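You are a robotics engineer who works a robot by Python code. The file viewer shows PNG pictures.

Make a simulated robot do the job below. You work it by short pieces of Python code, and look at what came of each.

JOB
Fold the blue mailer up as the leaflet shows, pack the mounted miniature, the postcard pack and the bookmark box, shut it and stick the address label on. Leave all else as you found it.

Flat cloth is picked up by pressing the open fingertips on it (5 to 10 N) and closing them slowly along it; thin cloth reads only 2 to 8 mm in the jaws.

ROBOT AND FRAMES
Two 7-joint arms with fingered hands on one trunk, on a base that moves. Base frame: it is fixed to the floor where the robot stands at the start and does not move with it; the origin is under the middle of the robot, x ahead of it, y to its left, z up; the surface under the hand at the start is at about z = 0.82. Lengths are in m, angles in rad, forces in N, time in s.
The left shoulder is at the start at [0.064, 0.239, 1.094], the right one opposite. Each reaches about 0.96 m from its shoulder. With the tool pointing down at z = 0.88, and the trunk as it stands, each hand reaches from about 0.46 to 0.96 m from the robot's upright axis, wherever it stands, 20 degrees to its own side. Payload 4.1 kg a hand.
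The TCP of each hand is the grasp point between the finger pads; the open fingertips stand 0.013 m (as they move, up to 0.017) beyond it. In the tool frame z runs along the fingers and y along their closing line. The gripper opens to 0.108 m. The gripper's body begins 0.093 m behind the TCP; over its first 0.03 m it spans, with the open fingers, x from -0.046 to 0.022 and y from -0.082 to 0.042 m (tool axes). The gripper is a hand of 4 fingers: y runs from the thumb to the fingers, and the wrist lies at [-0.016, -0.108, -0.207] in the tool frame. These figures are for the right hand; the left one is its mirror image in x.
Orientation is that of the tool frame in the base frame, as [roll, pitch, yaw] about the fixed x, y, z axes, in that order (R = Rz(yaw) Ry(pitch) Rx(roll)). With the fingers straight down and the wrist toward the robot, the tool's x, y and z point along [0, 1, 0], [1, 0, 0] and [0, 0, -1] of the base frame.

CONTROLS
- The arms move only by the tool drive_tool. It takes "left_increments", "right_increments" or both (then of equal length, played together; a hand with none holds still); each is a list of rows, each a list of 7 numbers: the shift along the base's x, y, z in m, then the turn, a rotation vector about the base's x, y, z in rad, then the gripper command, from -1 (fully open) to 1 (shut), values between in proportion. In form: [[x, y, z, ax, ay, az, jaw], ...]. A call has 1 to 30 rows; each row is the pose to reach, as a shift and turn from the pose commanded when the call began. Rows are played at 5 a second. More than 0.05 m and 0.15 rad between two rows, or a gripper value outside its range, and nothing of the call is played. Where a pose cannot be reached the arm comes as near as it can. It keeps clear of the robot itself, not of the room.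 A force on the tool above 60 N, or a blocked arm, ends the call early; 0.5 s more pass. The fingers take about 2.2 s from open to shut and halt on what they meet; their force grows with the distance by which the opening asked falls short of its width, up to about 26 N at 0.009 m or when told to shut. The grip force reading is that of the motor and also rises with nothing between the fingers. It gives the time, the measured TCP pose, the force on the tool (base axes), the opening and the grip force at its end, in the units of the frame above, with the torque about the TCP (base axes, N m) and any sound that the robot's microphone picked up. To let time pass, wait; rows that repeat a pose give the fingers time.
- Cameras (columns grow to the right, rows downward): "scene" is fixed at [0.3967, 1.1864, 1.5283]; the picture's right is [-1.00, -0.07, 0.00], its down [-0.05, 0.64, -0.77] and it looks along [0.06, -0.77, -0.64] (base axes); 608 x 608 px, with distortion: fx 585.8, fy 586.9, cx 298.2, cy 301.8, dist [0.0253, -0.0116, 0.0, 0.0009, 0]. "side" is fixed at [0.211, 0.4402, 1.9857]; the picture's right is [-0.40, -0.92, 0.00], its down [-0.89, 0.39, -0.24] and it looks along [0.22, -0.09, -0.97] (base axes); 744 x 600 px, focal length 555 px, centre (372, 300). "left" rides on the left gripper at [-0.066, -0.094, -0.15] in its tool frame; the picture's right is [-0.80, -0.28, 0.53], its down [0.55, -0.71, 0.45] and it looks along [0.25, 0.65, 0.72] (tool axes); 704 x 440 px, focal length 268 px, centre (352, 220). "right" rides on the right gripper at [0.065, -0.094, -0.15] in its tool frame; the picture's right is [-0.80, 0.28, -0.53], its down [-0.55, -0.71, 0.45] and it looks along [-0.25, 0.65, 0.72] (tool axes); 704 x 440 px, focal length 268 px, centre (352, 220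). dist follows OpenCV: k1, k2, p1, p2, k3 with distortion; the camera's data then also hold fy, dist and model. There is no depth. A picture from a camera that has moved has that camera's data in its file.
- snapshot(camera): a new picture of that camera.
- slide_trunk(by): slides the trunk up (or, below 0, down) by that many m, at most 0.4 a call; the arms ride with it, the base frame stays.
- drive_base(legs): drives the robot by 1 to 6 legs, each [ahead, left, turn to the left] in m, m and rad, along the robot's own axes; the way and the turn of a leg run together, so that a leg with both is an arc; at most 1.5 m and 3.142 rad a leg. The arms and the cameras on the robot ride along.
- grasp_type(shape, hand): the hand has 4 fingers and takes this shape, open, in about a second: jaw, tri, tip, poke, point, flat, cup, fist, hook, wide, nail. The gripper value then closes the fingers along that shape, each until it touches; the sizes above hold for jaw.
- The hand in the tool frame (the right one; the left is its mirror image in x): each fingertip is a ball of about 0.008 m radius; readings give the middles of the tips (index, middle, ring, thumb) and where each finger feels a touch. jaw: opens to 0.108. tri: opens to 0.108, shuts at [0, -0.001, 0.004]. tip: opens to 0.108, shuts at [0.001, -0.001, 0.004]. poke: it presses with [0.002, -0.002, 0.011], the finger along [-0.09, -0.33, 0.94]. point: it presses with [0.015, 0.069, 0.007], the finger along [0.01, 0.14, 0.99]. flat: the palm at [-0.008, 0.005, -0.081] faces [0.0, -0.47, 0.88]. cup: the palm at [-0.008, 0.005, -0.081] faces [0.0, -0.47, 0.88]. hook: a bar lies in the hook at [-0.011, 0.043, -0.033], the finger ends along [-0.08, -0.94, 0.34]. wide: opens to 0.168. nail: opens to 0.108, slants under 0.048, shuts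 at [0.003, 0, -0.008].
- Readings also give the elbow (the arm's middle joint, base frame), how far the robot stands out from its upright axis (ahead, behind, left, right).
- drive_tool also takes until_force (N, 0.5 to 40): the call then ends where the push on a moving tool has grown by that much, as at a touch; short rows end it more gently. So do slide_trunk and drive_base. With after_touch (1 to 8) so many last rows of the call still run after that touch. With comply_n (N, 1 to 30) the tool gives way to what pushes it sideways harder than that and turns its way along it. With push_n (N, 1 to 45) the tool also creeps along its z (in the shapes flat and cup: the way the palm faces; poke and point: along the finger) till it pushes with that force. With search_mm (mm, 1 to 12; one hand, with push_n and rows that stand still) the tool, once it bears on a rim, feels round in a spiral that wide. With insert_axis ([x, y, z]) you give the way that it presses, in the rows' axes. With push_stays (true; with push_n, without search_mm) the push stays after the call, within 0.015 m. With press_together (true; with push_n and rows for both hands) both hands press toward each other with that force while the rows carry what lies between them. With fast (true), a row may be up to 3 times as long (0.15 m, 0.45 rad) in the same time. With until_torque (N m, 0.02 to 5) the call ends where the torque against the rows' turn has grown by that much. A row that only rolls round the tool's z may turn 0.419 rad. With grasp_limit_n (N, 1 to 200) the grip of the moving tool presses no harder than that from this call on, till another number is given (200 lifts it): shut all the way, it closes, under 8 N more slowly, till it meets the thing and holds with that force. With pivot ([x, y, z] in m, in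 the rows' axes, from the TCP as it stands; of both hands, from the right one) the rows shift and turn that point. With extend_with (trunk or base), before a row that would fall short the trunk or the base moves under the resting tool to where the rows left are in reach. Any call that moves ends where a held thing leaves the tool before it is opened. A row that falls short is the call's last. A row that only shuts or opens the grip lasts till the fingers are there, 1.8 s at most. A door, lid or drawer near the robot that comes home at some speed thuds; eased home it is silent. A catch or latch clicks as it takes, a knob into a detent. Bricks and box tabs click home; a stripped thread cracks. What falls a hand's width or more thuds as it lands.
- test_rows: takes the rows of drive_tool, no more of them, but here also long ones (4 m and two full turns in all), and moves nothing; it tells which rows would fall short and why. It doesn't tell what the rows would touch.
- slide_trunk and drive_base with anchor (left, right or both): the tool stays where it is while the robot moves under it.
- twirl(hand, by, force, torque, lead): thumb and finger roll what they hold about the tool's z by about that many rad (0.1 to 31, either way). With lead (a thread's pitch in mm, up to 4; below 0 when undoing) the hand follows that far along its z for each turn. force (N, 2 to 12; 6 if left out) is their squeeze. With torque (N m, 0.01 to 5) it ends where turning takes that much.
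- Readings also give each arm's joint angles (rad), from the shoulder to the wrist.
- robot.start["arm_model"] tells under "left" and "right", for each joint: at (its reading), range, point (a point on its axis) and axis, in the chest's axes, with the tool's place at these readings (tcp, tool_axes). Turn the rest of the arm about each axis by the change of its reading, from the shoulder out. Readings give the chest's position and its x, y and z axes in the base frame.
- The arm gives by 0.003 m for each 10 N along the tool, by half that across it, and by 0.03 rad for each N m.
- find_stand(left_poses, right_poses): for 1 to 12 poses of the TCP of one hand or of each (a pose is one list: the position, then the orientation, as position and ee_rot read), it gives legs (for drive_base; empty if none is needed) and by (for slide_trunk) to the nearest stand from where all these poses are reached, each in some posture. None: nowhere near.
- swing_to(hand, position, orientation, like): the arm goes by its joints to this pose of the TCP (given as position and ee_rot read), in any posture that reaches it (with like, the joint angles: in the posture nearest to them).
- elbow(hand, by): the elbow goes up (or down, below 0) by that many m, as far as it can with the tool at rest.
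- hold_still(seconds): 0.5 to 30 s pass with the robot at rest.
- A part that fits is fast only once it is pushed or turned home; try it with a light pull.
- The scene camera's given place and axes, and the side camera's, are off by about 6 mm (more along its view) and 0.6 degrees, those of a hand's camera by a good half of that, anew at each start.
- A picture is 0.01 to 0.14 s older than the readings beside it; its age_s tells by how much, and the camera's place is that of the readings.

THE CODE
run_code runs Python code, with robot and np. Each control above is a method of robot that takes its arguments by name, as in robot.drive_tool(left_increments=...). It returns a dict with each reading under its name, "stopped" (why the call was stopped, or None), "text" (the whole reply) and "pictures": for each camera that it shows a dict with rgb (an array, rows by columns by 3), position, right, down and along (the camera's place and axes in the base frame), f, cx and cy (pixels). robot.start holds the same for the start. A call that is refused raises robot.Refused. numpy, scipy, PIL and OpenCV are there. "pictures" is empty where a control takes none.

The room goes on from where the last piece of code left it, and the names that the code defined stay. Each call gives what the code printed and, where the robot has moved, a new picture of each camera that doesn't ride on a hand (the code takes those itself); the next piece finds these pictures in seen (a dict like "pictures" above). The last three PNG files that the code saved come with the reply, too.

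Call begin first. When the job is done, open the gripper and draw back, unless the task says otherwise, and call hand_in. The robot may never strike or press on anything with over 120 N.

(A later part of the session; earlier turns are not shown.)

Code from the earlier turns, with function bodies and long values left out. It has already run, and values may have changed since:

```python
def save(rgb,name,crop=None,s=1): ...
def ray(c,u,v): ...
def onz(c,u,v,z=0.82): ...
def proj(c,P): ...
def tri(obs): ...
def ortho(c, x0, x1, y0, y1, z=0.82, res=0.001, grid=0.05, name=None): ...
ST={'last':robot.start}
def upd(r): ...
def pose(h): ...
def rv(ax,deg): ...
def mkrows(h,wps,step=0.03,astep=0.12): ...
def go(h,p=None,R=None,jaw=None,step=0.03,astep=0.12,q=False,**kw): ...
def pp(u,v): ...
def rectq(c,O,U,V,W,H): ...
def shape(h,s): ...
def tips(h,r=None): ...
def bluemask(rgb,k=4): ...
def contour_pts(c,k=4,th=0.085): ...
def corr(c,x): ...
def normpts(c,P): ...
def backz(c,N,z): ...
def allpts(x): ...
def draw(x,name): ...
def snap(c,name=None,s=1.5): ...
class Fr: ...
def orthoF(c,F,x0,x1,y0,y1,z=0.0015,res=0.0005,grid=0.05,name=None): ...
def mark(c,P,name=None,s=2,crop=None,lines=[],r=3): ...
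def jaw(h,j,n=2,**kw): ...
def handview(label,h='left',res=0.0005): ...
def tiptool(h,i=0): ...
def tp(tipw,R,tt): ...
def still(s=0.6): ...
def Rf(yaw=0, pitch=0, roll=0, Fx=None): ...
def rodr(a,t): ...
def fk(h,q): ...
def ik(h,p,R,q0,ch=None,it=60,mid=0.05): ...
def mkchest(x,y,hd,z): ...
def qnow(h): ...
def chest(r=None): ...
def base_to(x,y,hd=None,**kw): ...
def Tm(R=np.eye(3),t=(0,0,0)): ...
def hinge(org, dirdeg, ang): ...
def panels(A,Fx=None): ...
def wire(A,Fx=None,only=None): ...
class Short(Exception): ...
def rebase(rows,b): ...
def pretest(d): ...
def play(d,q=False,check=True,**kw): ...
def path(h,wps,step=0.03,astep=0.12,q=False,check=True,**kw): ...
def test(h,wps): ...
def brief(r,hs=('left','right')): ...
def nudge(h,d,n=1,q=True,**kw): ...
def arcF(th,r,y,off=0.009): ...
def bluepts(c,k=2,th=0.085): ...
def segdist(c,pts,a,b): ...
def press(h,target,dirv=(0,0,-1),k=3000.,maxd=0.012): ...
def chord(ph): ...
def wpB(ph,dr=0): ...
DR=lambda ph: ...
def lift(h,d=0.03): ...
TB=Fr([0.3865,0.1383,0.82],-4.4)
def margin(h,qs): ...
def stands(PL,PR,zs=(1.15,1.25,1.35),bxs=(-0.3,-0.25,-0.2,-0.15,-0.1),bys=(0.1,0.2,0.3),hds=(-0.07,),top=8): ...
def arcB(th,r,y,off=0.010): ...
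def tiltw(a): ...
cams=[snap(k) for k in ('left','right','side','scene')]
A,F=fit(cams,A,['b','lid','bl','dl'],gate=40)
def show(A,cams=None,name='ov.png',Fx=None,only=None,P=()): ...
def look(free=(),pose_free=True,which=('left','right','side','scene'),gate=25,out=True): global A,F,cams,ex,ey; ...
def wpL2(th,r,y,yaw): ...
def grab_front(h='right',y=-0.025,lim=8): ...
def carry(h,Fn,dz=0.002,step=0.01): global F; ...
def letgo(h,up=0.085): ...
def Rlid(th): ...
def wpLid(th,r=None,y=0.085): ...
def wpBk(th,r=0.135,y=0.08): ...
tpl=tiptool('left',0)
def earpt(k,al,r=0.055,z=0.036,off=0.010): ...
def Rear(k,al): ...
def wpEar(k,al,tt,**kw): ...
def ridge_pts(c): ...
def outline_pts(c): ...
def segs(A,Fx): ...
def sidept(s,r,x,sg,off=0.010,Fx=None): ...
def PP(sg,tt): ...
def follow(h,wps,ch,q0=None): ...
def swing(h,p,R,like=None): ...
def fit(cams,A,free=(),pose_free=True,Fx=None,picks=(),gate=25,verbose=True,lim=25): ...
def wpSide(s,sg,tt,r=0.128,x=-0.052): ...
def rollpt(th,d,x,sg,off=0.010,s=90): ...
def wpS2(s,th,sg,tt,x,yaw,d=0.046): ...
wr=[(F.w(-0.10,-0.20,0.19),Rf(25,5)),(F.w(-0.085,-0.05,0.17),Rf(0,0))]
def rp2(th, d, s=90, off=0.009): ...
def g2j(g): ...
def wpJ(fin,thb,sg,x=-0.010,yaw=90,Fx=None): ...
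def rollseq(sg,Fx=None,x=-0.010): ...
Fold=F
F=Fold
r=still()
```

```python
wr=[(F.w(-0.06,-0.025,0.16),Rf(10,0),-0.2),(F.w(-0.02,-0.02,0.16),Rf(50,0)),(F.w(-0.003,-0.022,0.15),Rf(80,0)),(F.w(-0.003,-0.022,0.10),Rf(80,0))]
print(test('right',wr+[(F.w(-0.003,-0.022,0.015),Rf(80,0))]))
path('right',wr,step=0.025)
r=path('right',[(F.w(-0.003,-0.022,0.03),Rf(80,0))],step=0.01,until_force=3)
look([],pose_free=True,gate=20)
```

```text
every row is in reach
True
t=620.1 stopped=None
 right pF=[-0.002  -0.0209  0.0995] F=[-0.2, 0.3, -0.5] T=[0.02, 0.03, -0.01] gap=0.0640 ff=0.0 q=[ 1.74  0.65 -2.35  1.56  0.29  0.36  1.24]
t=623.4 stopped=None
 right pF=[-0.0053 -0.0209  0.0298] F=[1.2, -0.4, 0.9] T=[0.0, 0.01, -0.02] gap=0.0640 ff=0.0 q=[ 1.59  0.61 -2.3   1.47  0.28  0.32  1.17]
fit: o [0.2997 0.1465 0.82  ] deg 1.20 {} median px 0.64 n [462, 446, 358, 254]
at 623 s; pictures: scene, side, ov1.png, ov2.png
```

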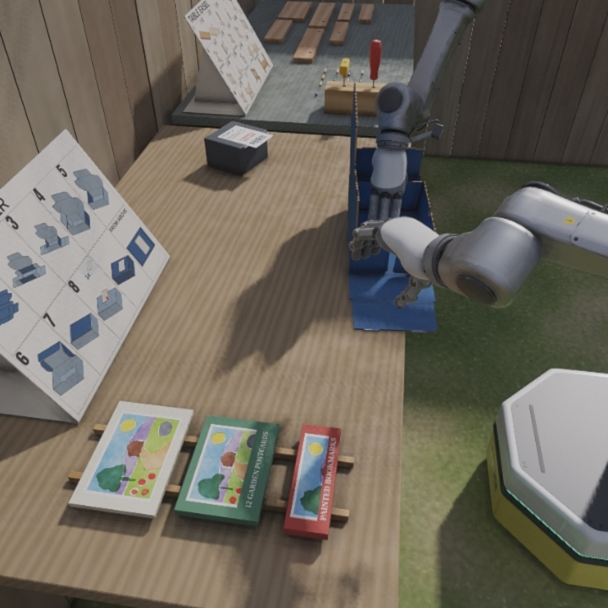

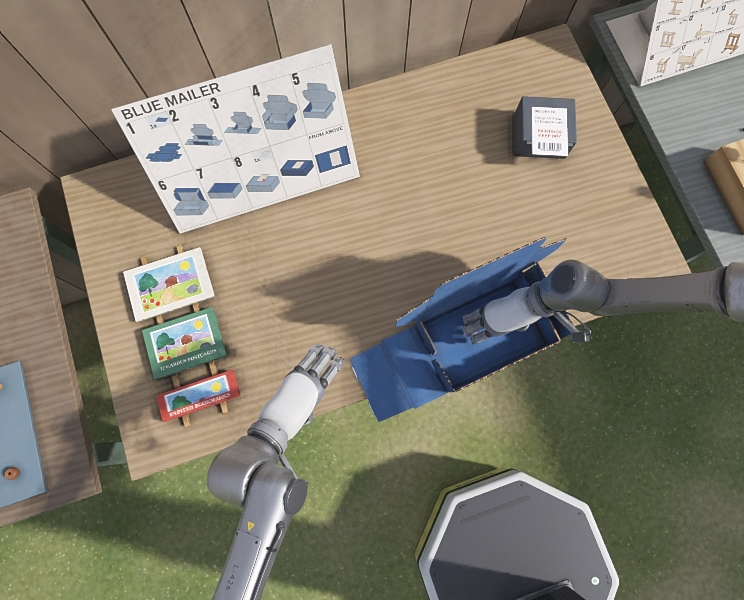

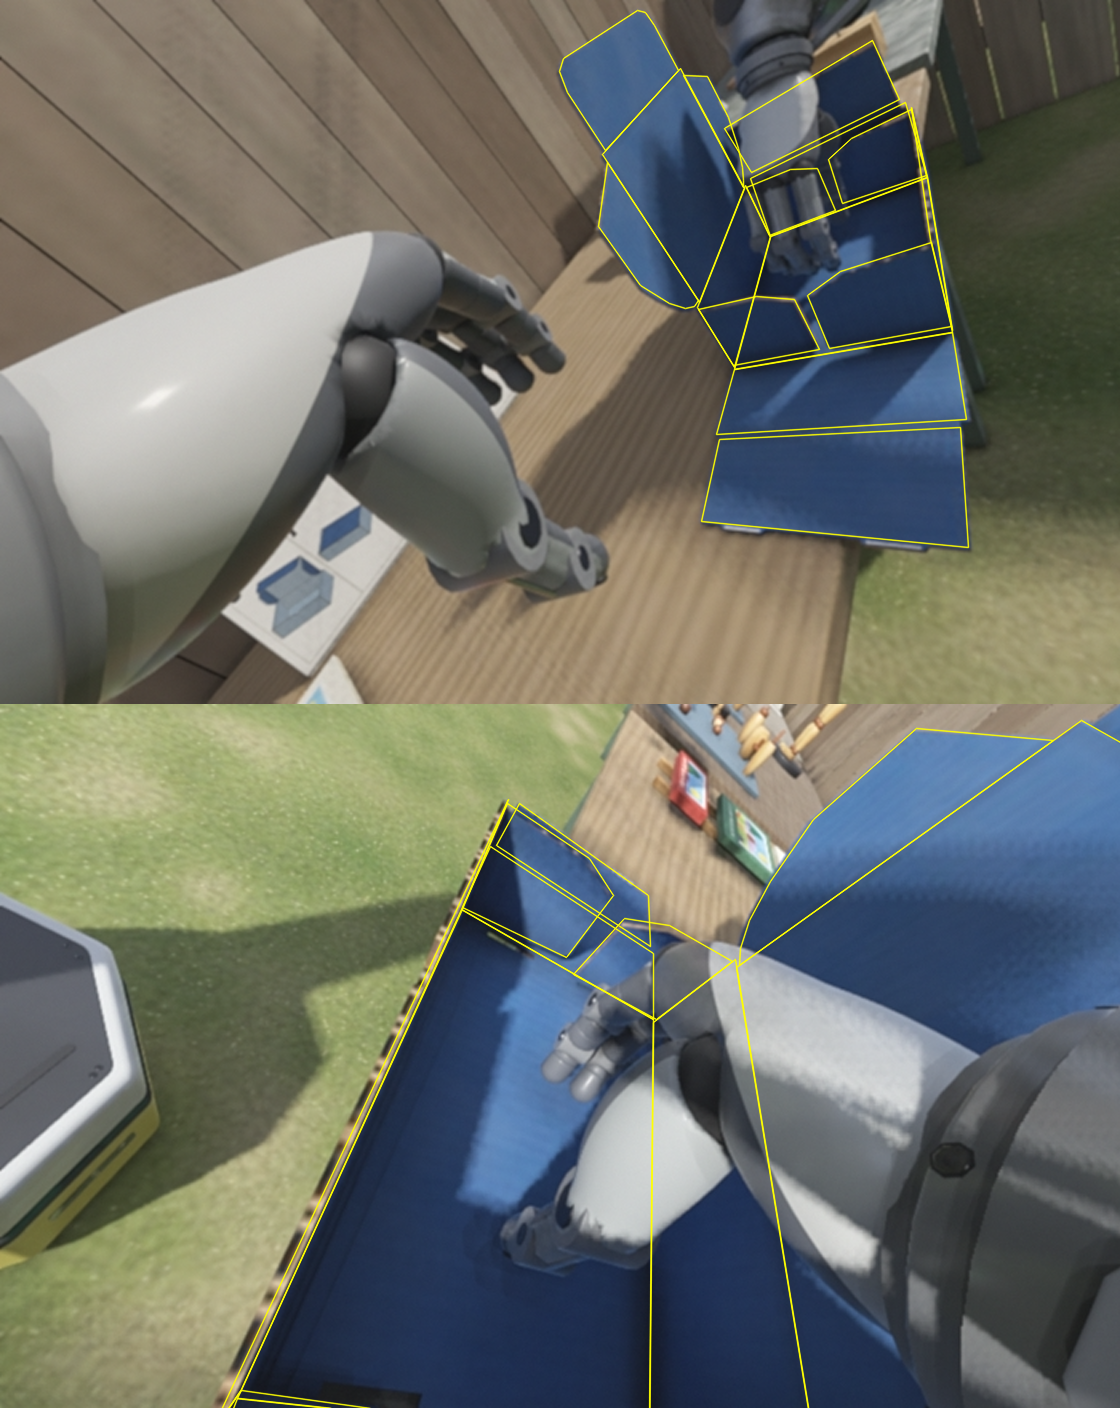

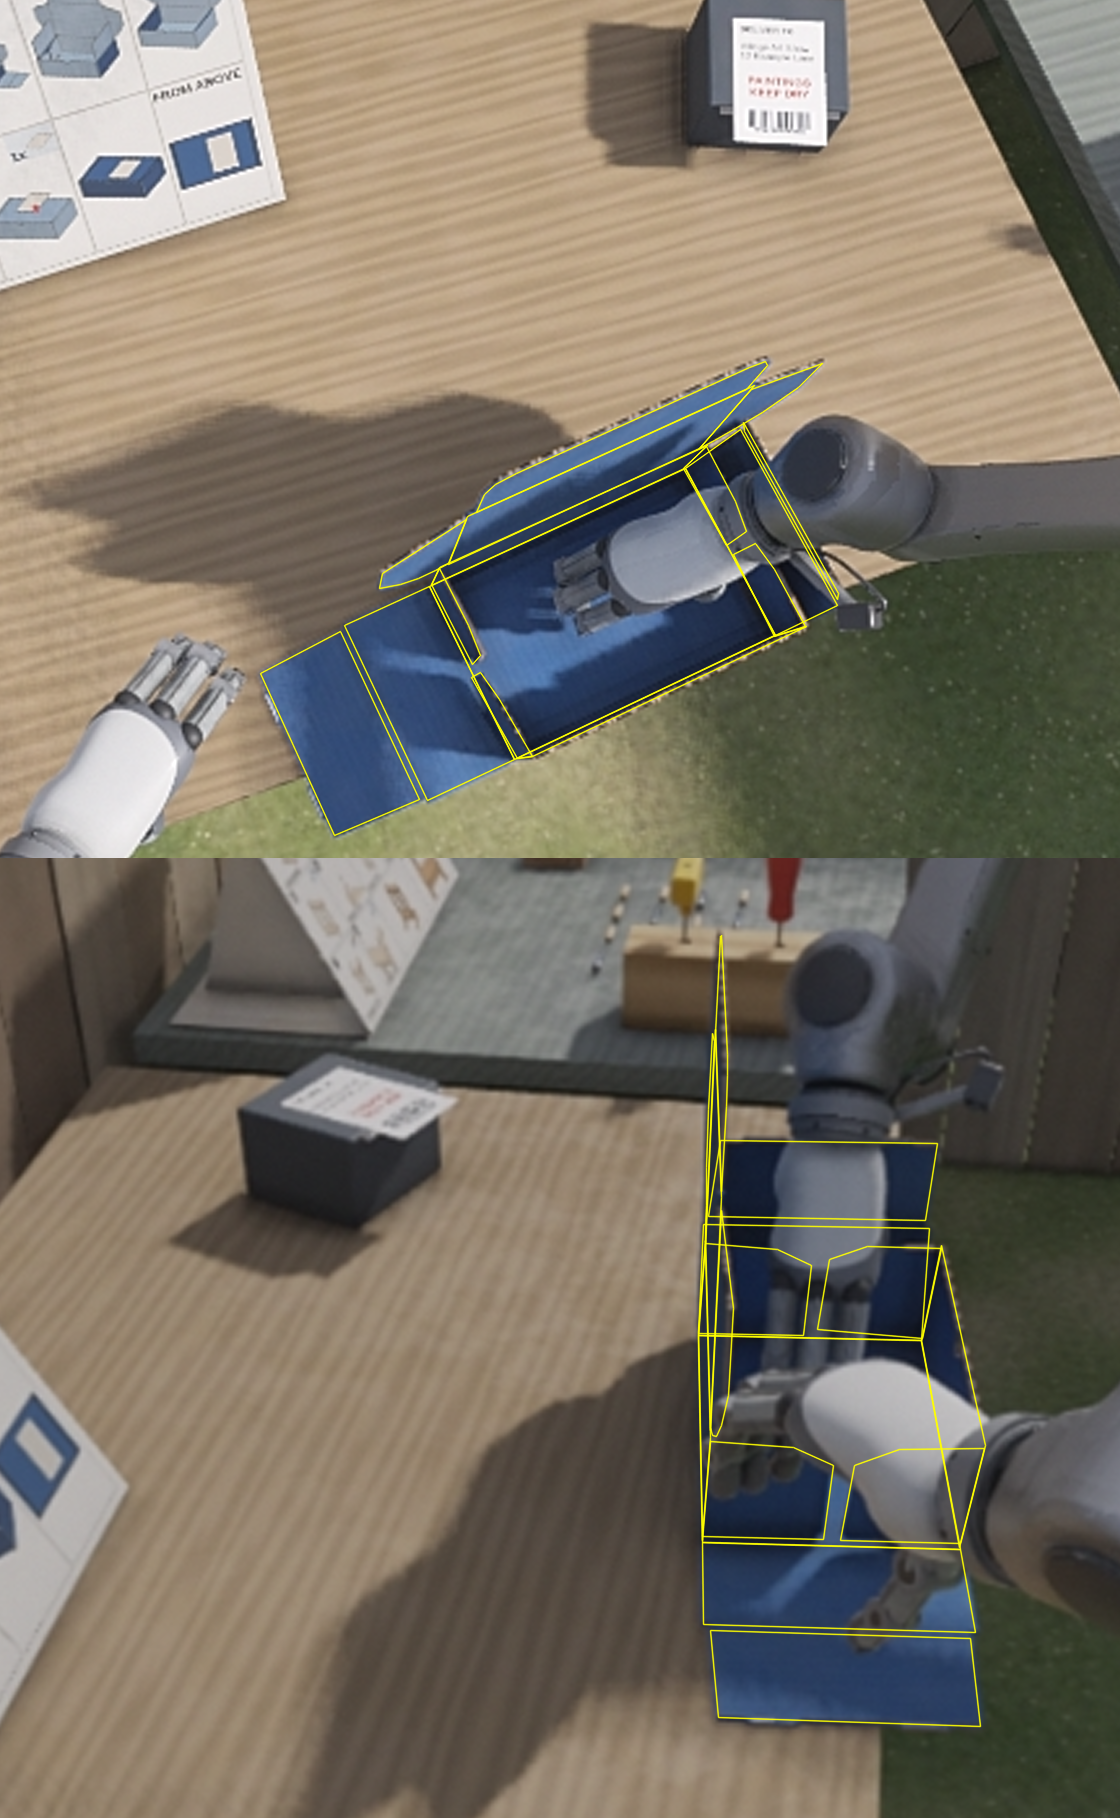

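```python
path('right',[(F.w(-0.003,-0.028,0.019),Rf(80,0))],step=0.006,q=True)
press('right',18)
shape('left','point')
R=Rf(-22,40)
wl=[(tp(F.w(-0.15,0.285,0.12),R,tpl),R),(tp(F.w(-0.125,0.275,-0.03),R,tpl),R),(tp(F.w(-0.054,0.247,-0.03),R,tpl),R)]
print(test('left',wl+[wpSide(s,1,tpl) for s in range(0,91,15)]+[wpS2(90,50,1,tpl,-0.035,60)]))
```

```text
right press 17.0 N after 0.0108 ['right_touch: [-, [-0.0117, 0.0389, 0.0129], -, [-0.0005, -0.045, 0.0115]]']
left point tips [[-0.0156, 0.0689, -0.0005], [0.0109, -0.0085, -0.0585], [0.0271, -0.0112, -0.0625], [-0.0107, 0.0356, -0.028]] gap 0.0002
every row is in reach
True
at 631 s; pictures: scene, side
```

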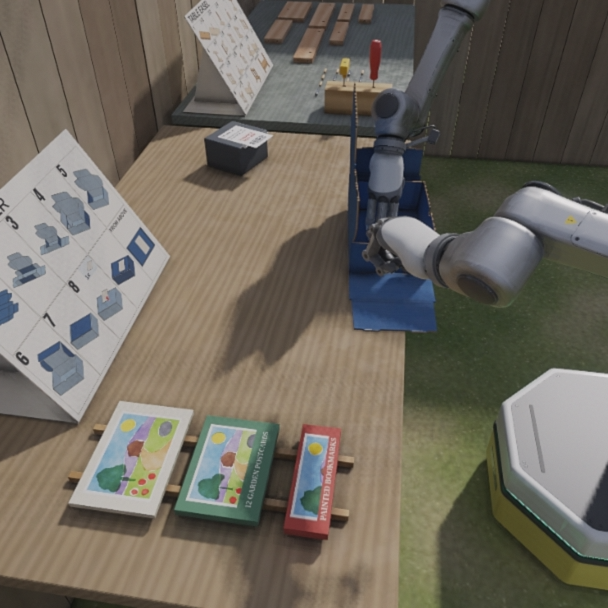

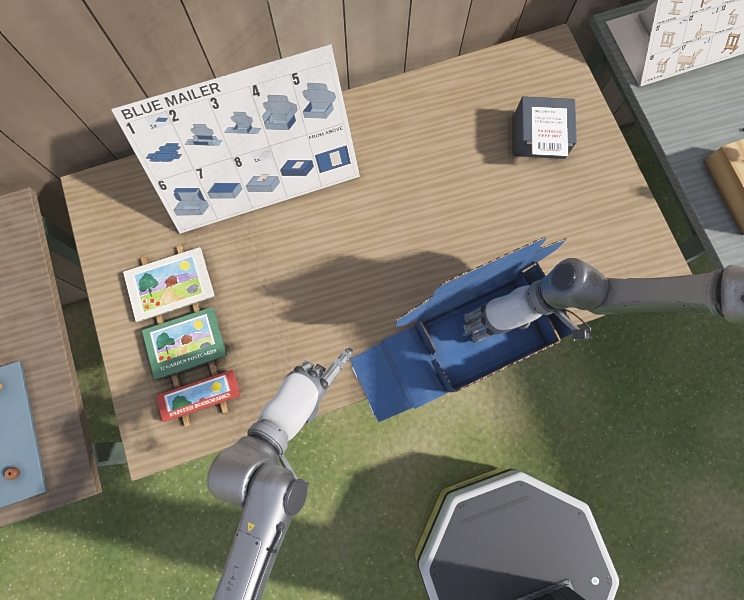

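```python
path('left',wl[:2],step=0.025,q=True)
path('left',wl[2:],step=0.012,q=True)
r=still(0.5); brief(r)
path('left',[wpSide(s,1,tpl) for s in (0,10,20)],step=0.008,q=True)
r=still(0.5); brief(r)
A['sl']=22
look(['sl','il'],pose_free=True,gate=25)
```

```text
t=638.3 stopped=None
 left pF=[-0.0954  0.2794 -0.073 ] F=[-0.4, 0.7, -0.5] T=[0.0, -0.03, 0.01] gap=0.0002 ff=0.0 q=[-0.31  0.35 -0.32  1.85  0.15 -0.1   0.08]
 right pF=[-0.0013 -0.028   0.0154] F=[-1.5, -1.0, 15.1] T=[0.06, -0.15, -0.05] gap=0.0651 ff=0.1 q=[ 1.54  0.6  -2.3   1.41  0.29  0.35  1.15]
  | right_touch: [-, [-0.0122, 0.0387, 0.0139], -, [-0.0012, -0.0451, 0.0122]]
t=641.1 stopped=None
 left pF=[-0.092   0.2781 -0.0086] F=[-1.2, 0.5, -1.7] T=[-0.06, -0.05, 0.02] gap=0.1037 ff=0.0 q=[-0.31  0.41 -0.3   2.04  0.18 -0.26  0.11]
 right pF=[-0.0013 -0.028   0.0153] F=[-1.9, -0.4, 15.2] T=[0.05, -0.16, -0.03] gap=0.0653 ff=0.0 q=[ 1.54  0.6  -2.3   1.41  0.29  0.35  1.15]
  | left_touch: [[-0.0174, 0.0686, -0.0347], -, -, -]
  | right_touch: [-, [-0.0125, 0.0388, 0.0126], -, [-0.0005, -0.0455, 0.0115]]
fit: o [0.2999 0.1462 0.82  ] deg 1.32 {'sl': 21.4, 'il': 9.5} median px 0.57 n [280, 473, 342, 236]
at 641 s; pictures: scene, side, ov1.png, ov2.png
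```

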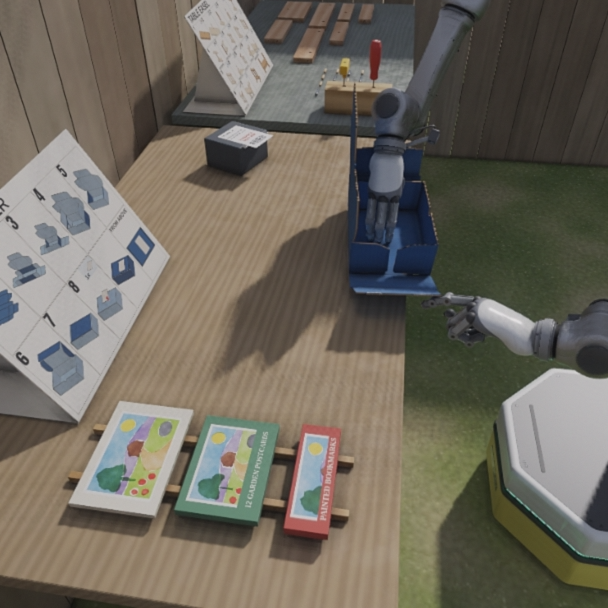

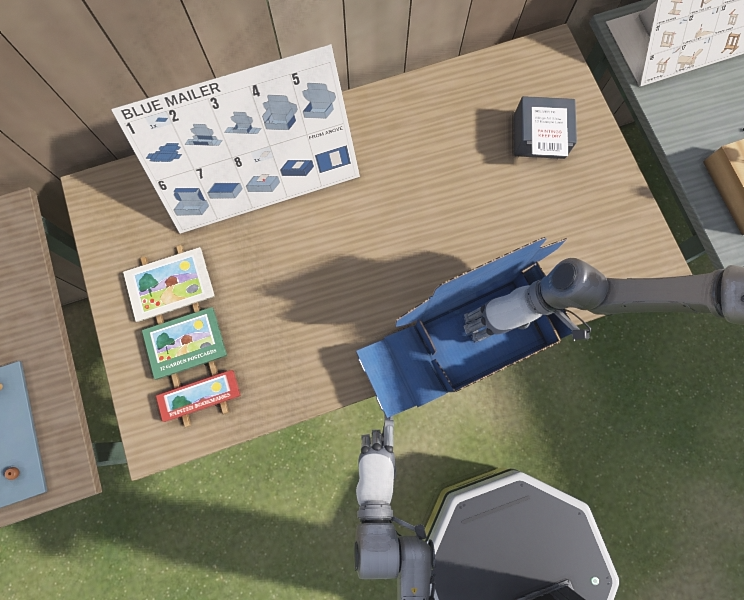

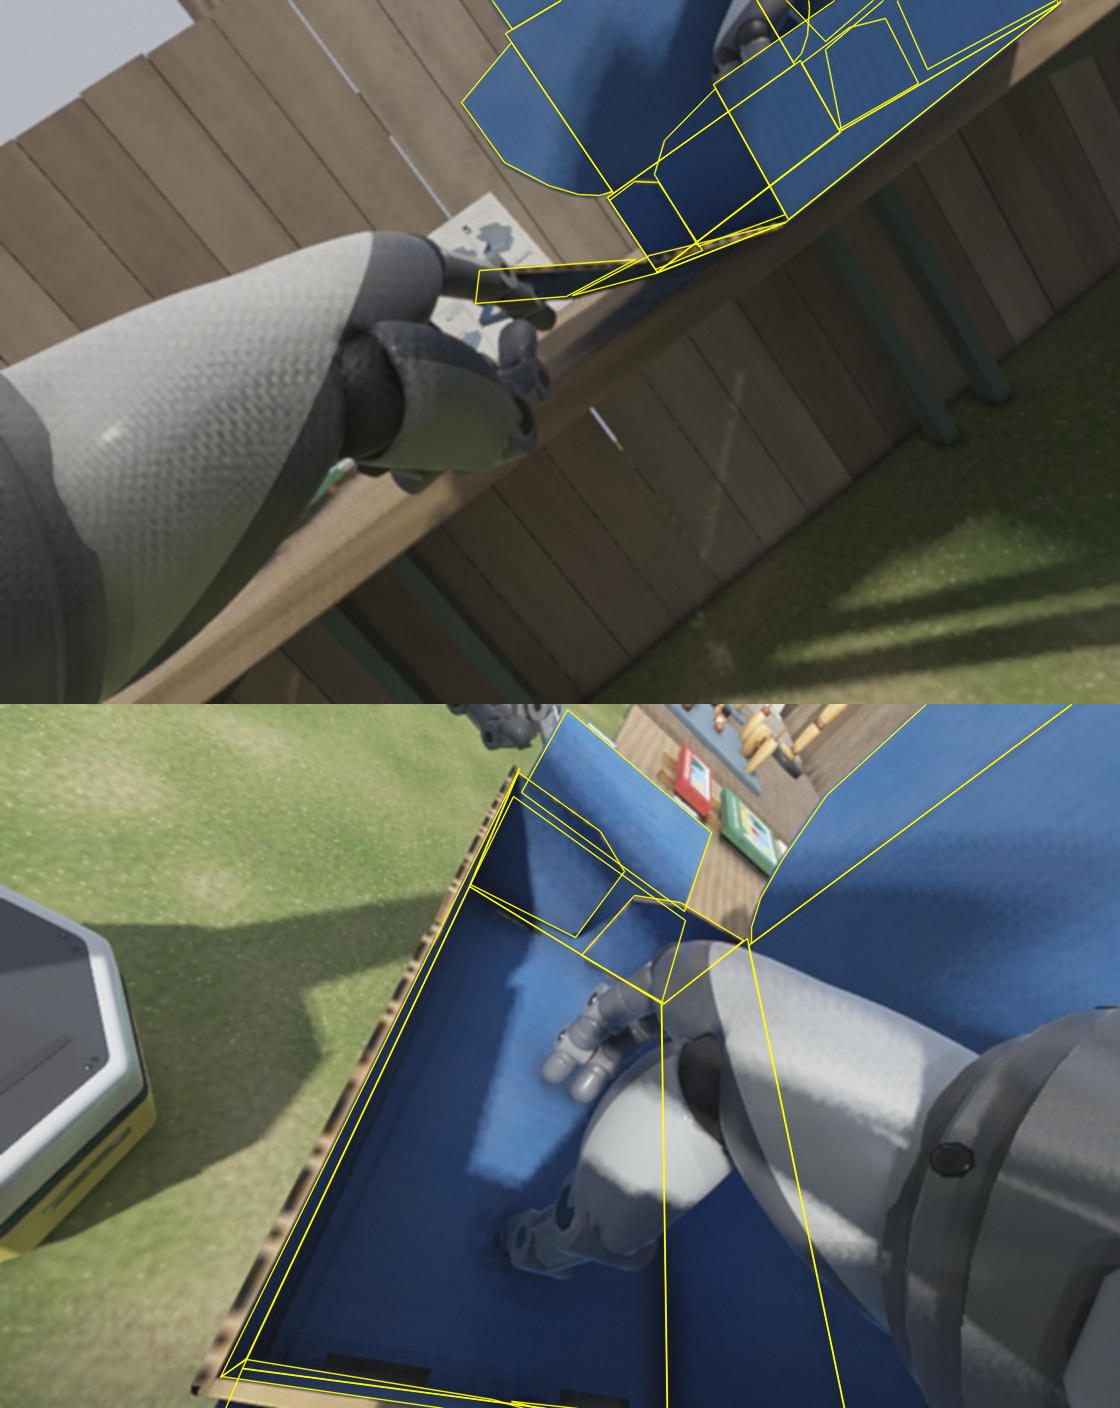

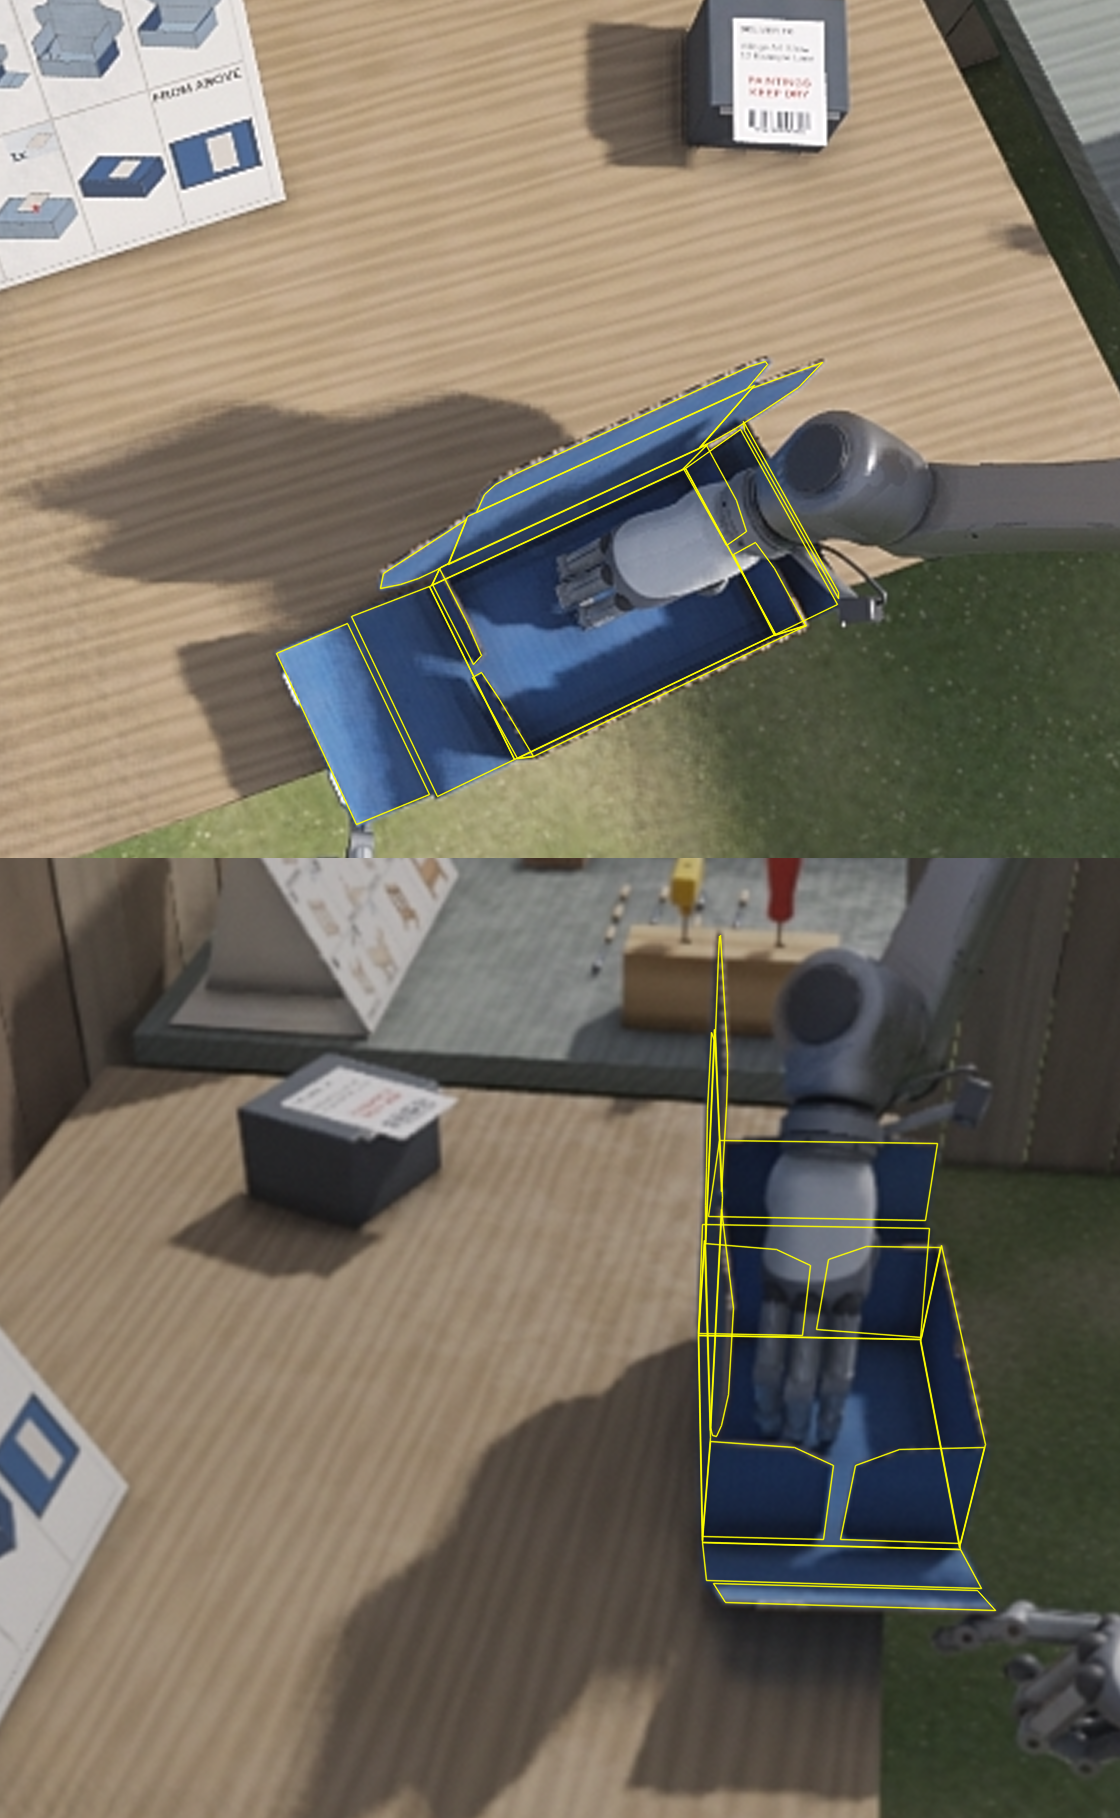

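```python
path('left',[wpSide(s,1,tpl,r=0.126) for s in (30,40,50,55)],step=0.008,q=True)
r=still(0.5); brief(r)
A['sl']=52;A['il']=12
look(['sl','il','dl','lid'],pose_free=True,gate=20)
c=cams[3]; im=np.asarray(c['rgb']); save(im[120:330,300:470],'crop.png',s=4.5)
```

```text
t=644.3 stopped=None
 left pF=[-0.0903  0.237   0.0549] F=[-0.2, 0.6, -1.1] T=[0.0, 0.08, 0.07] gap=0.1039 ff=0.1 q=[-0.26  0.4  -0.33  2.21  0.14 -0.48  0.16]
 right pF=[-0.002  -0.0266  0.0153] F=[-0.5, -0.7, 14.1] T=[0.01, 0.09, 0.04] gap=0.0624 ff=1.1 q=[ 1.55  0.6  -2.3   1.41  0.29  0.36  1.15]
  | left_touch: [[-0.02, 0.0742, -0.0025], -, -, -]
  | right_touch: [[0.0132, 0.0394, 0.013], [-0.0137, 0.0394, 0.0117], -, [0.0, -0.0456, 0.0118]]
fit: o [0.3006 0.1471 0.82  ] deg 1.13 {'sl': 48.3, 'il': 15.5, 'dl': 6.5, 'lid': -1.0} median px 0.59 n [430, 465, 316, 249]
at 644 s; pictures: scene, side, ov1.png, ov2.png, crop.png
```

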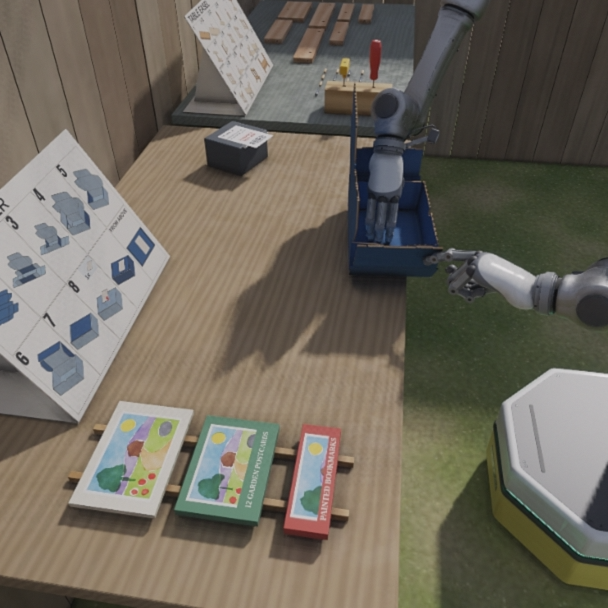

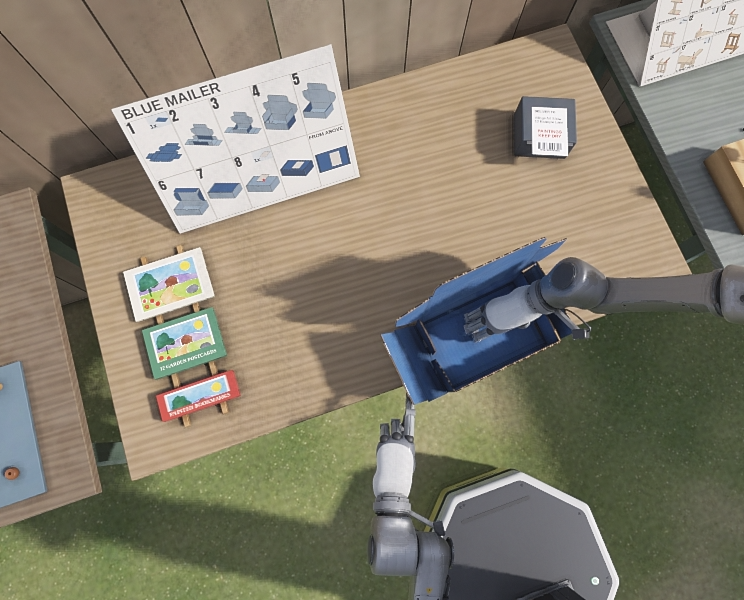

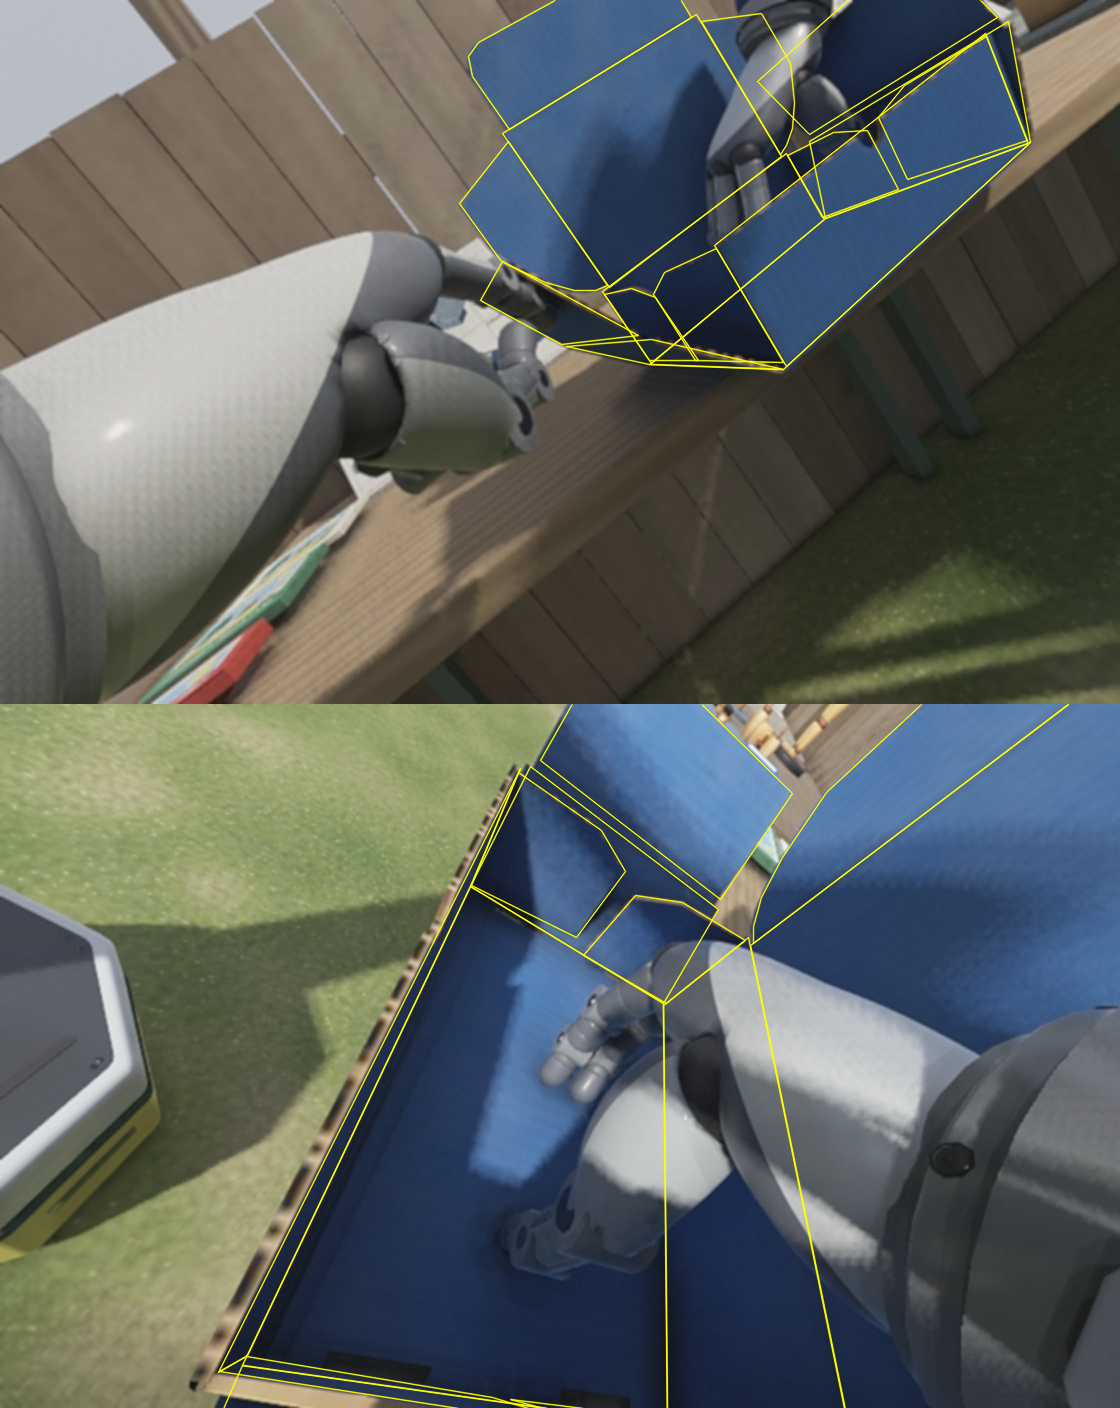

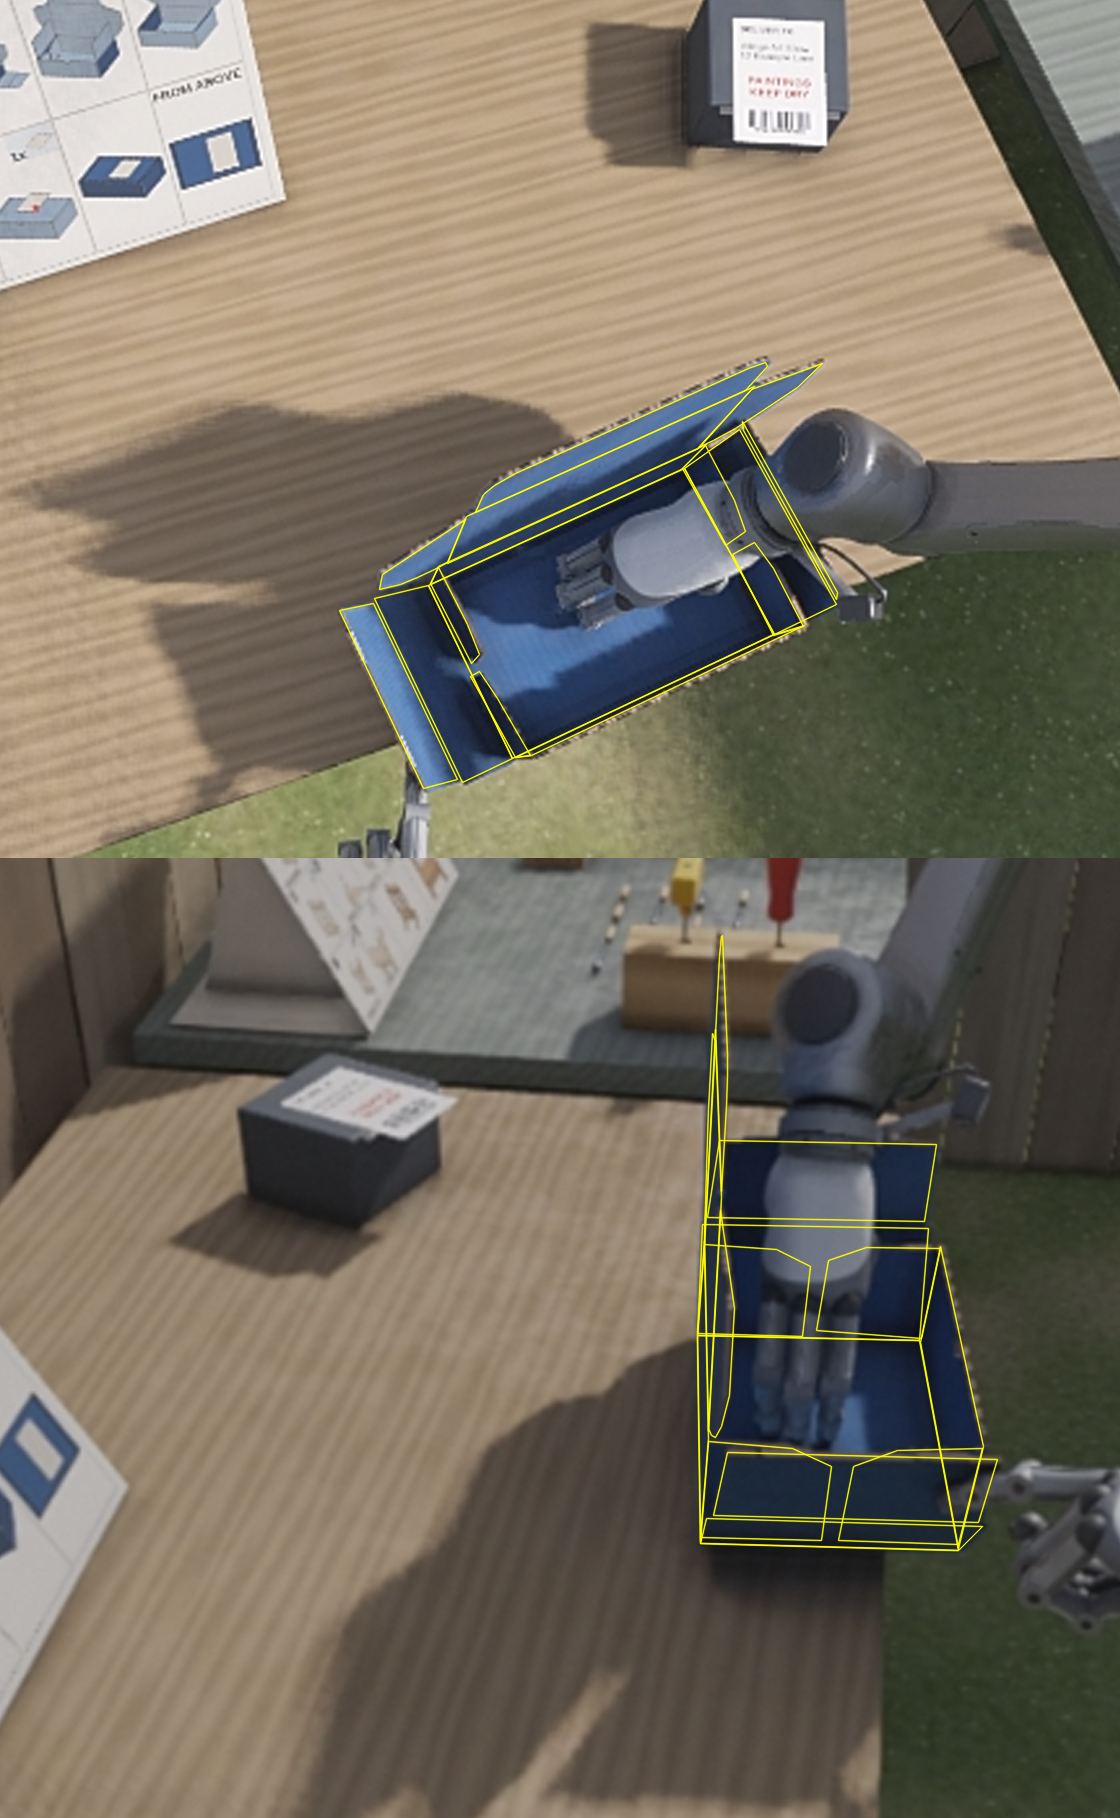

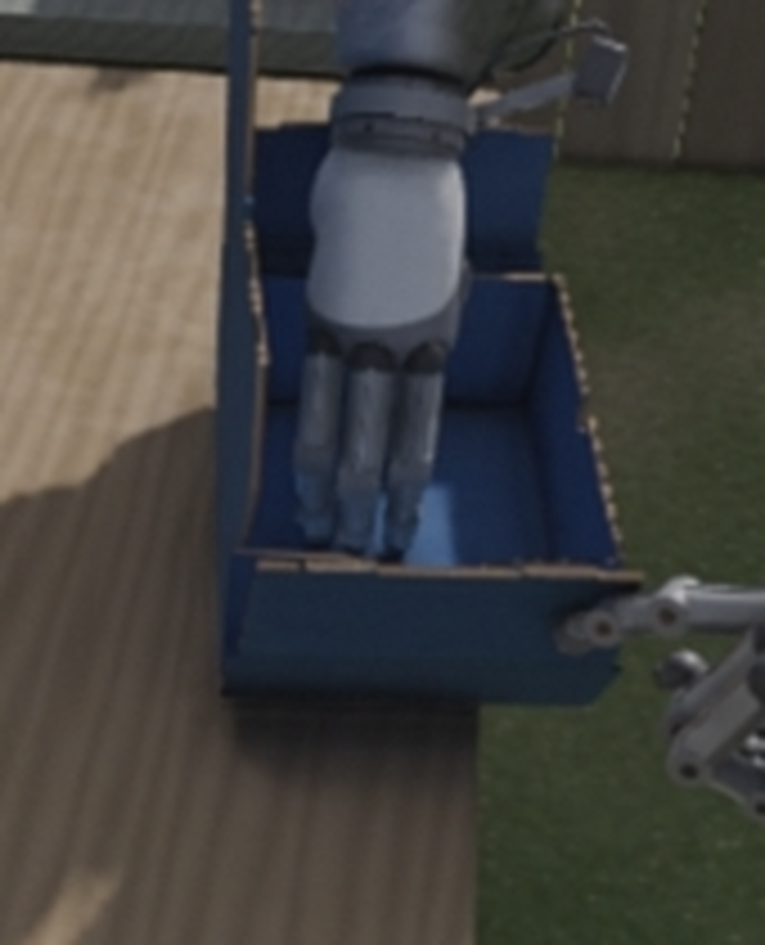

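```python
for s in (60,65,70,75):
    path('left',[wpSide(s,1,tpl,r=0.124,x=-0.047)],step=0.005,q=True)
    r=still(0.5); print(s,F.R.inv().apply(r['left_force']),F.R.inv().apply(r['right_force']))
A['sl']=68;A['il']=17
look(['sl','il','dl'],pose_free=True,gate=20,out=False)
show(A,cams[:2],'ov1.png')
c=cams[3]; im=np.asarray(c['rgb']); save(im[120:330,300:470],'crop.png',s=4.5)
```

```text
60 [0.1236 1.1978 0.    ] [ 0.3881 -0.6078 14.5   ]
65 [-0.5782  1.1116 -1.1   ] [ 1.286  -0.7254 13.5   ]
70 [-1.5973  5.2324 -1.1   ] [ 0.4724 -1.4096 14.    ]
75 [-0.0882  0.6019 -0.6   ] [ 0.1567 -2.2035 14.2   ]
fit: o [0.3003 0.1467 0.82  ] deg 1.36 {'sl': 72.9, 'il': 10.5, 'dl': -16.6} median px 1.25 n [493, 499, 269, 252]
at 650 s; pictures: scene, side, ov1.png, crop.png
```

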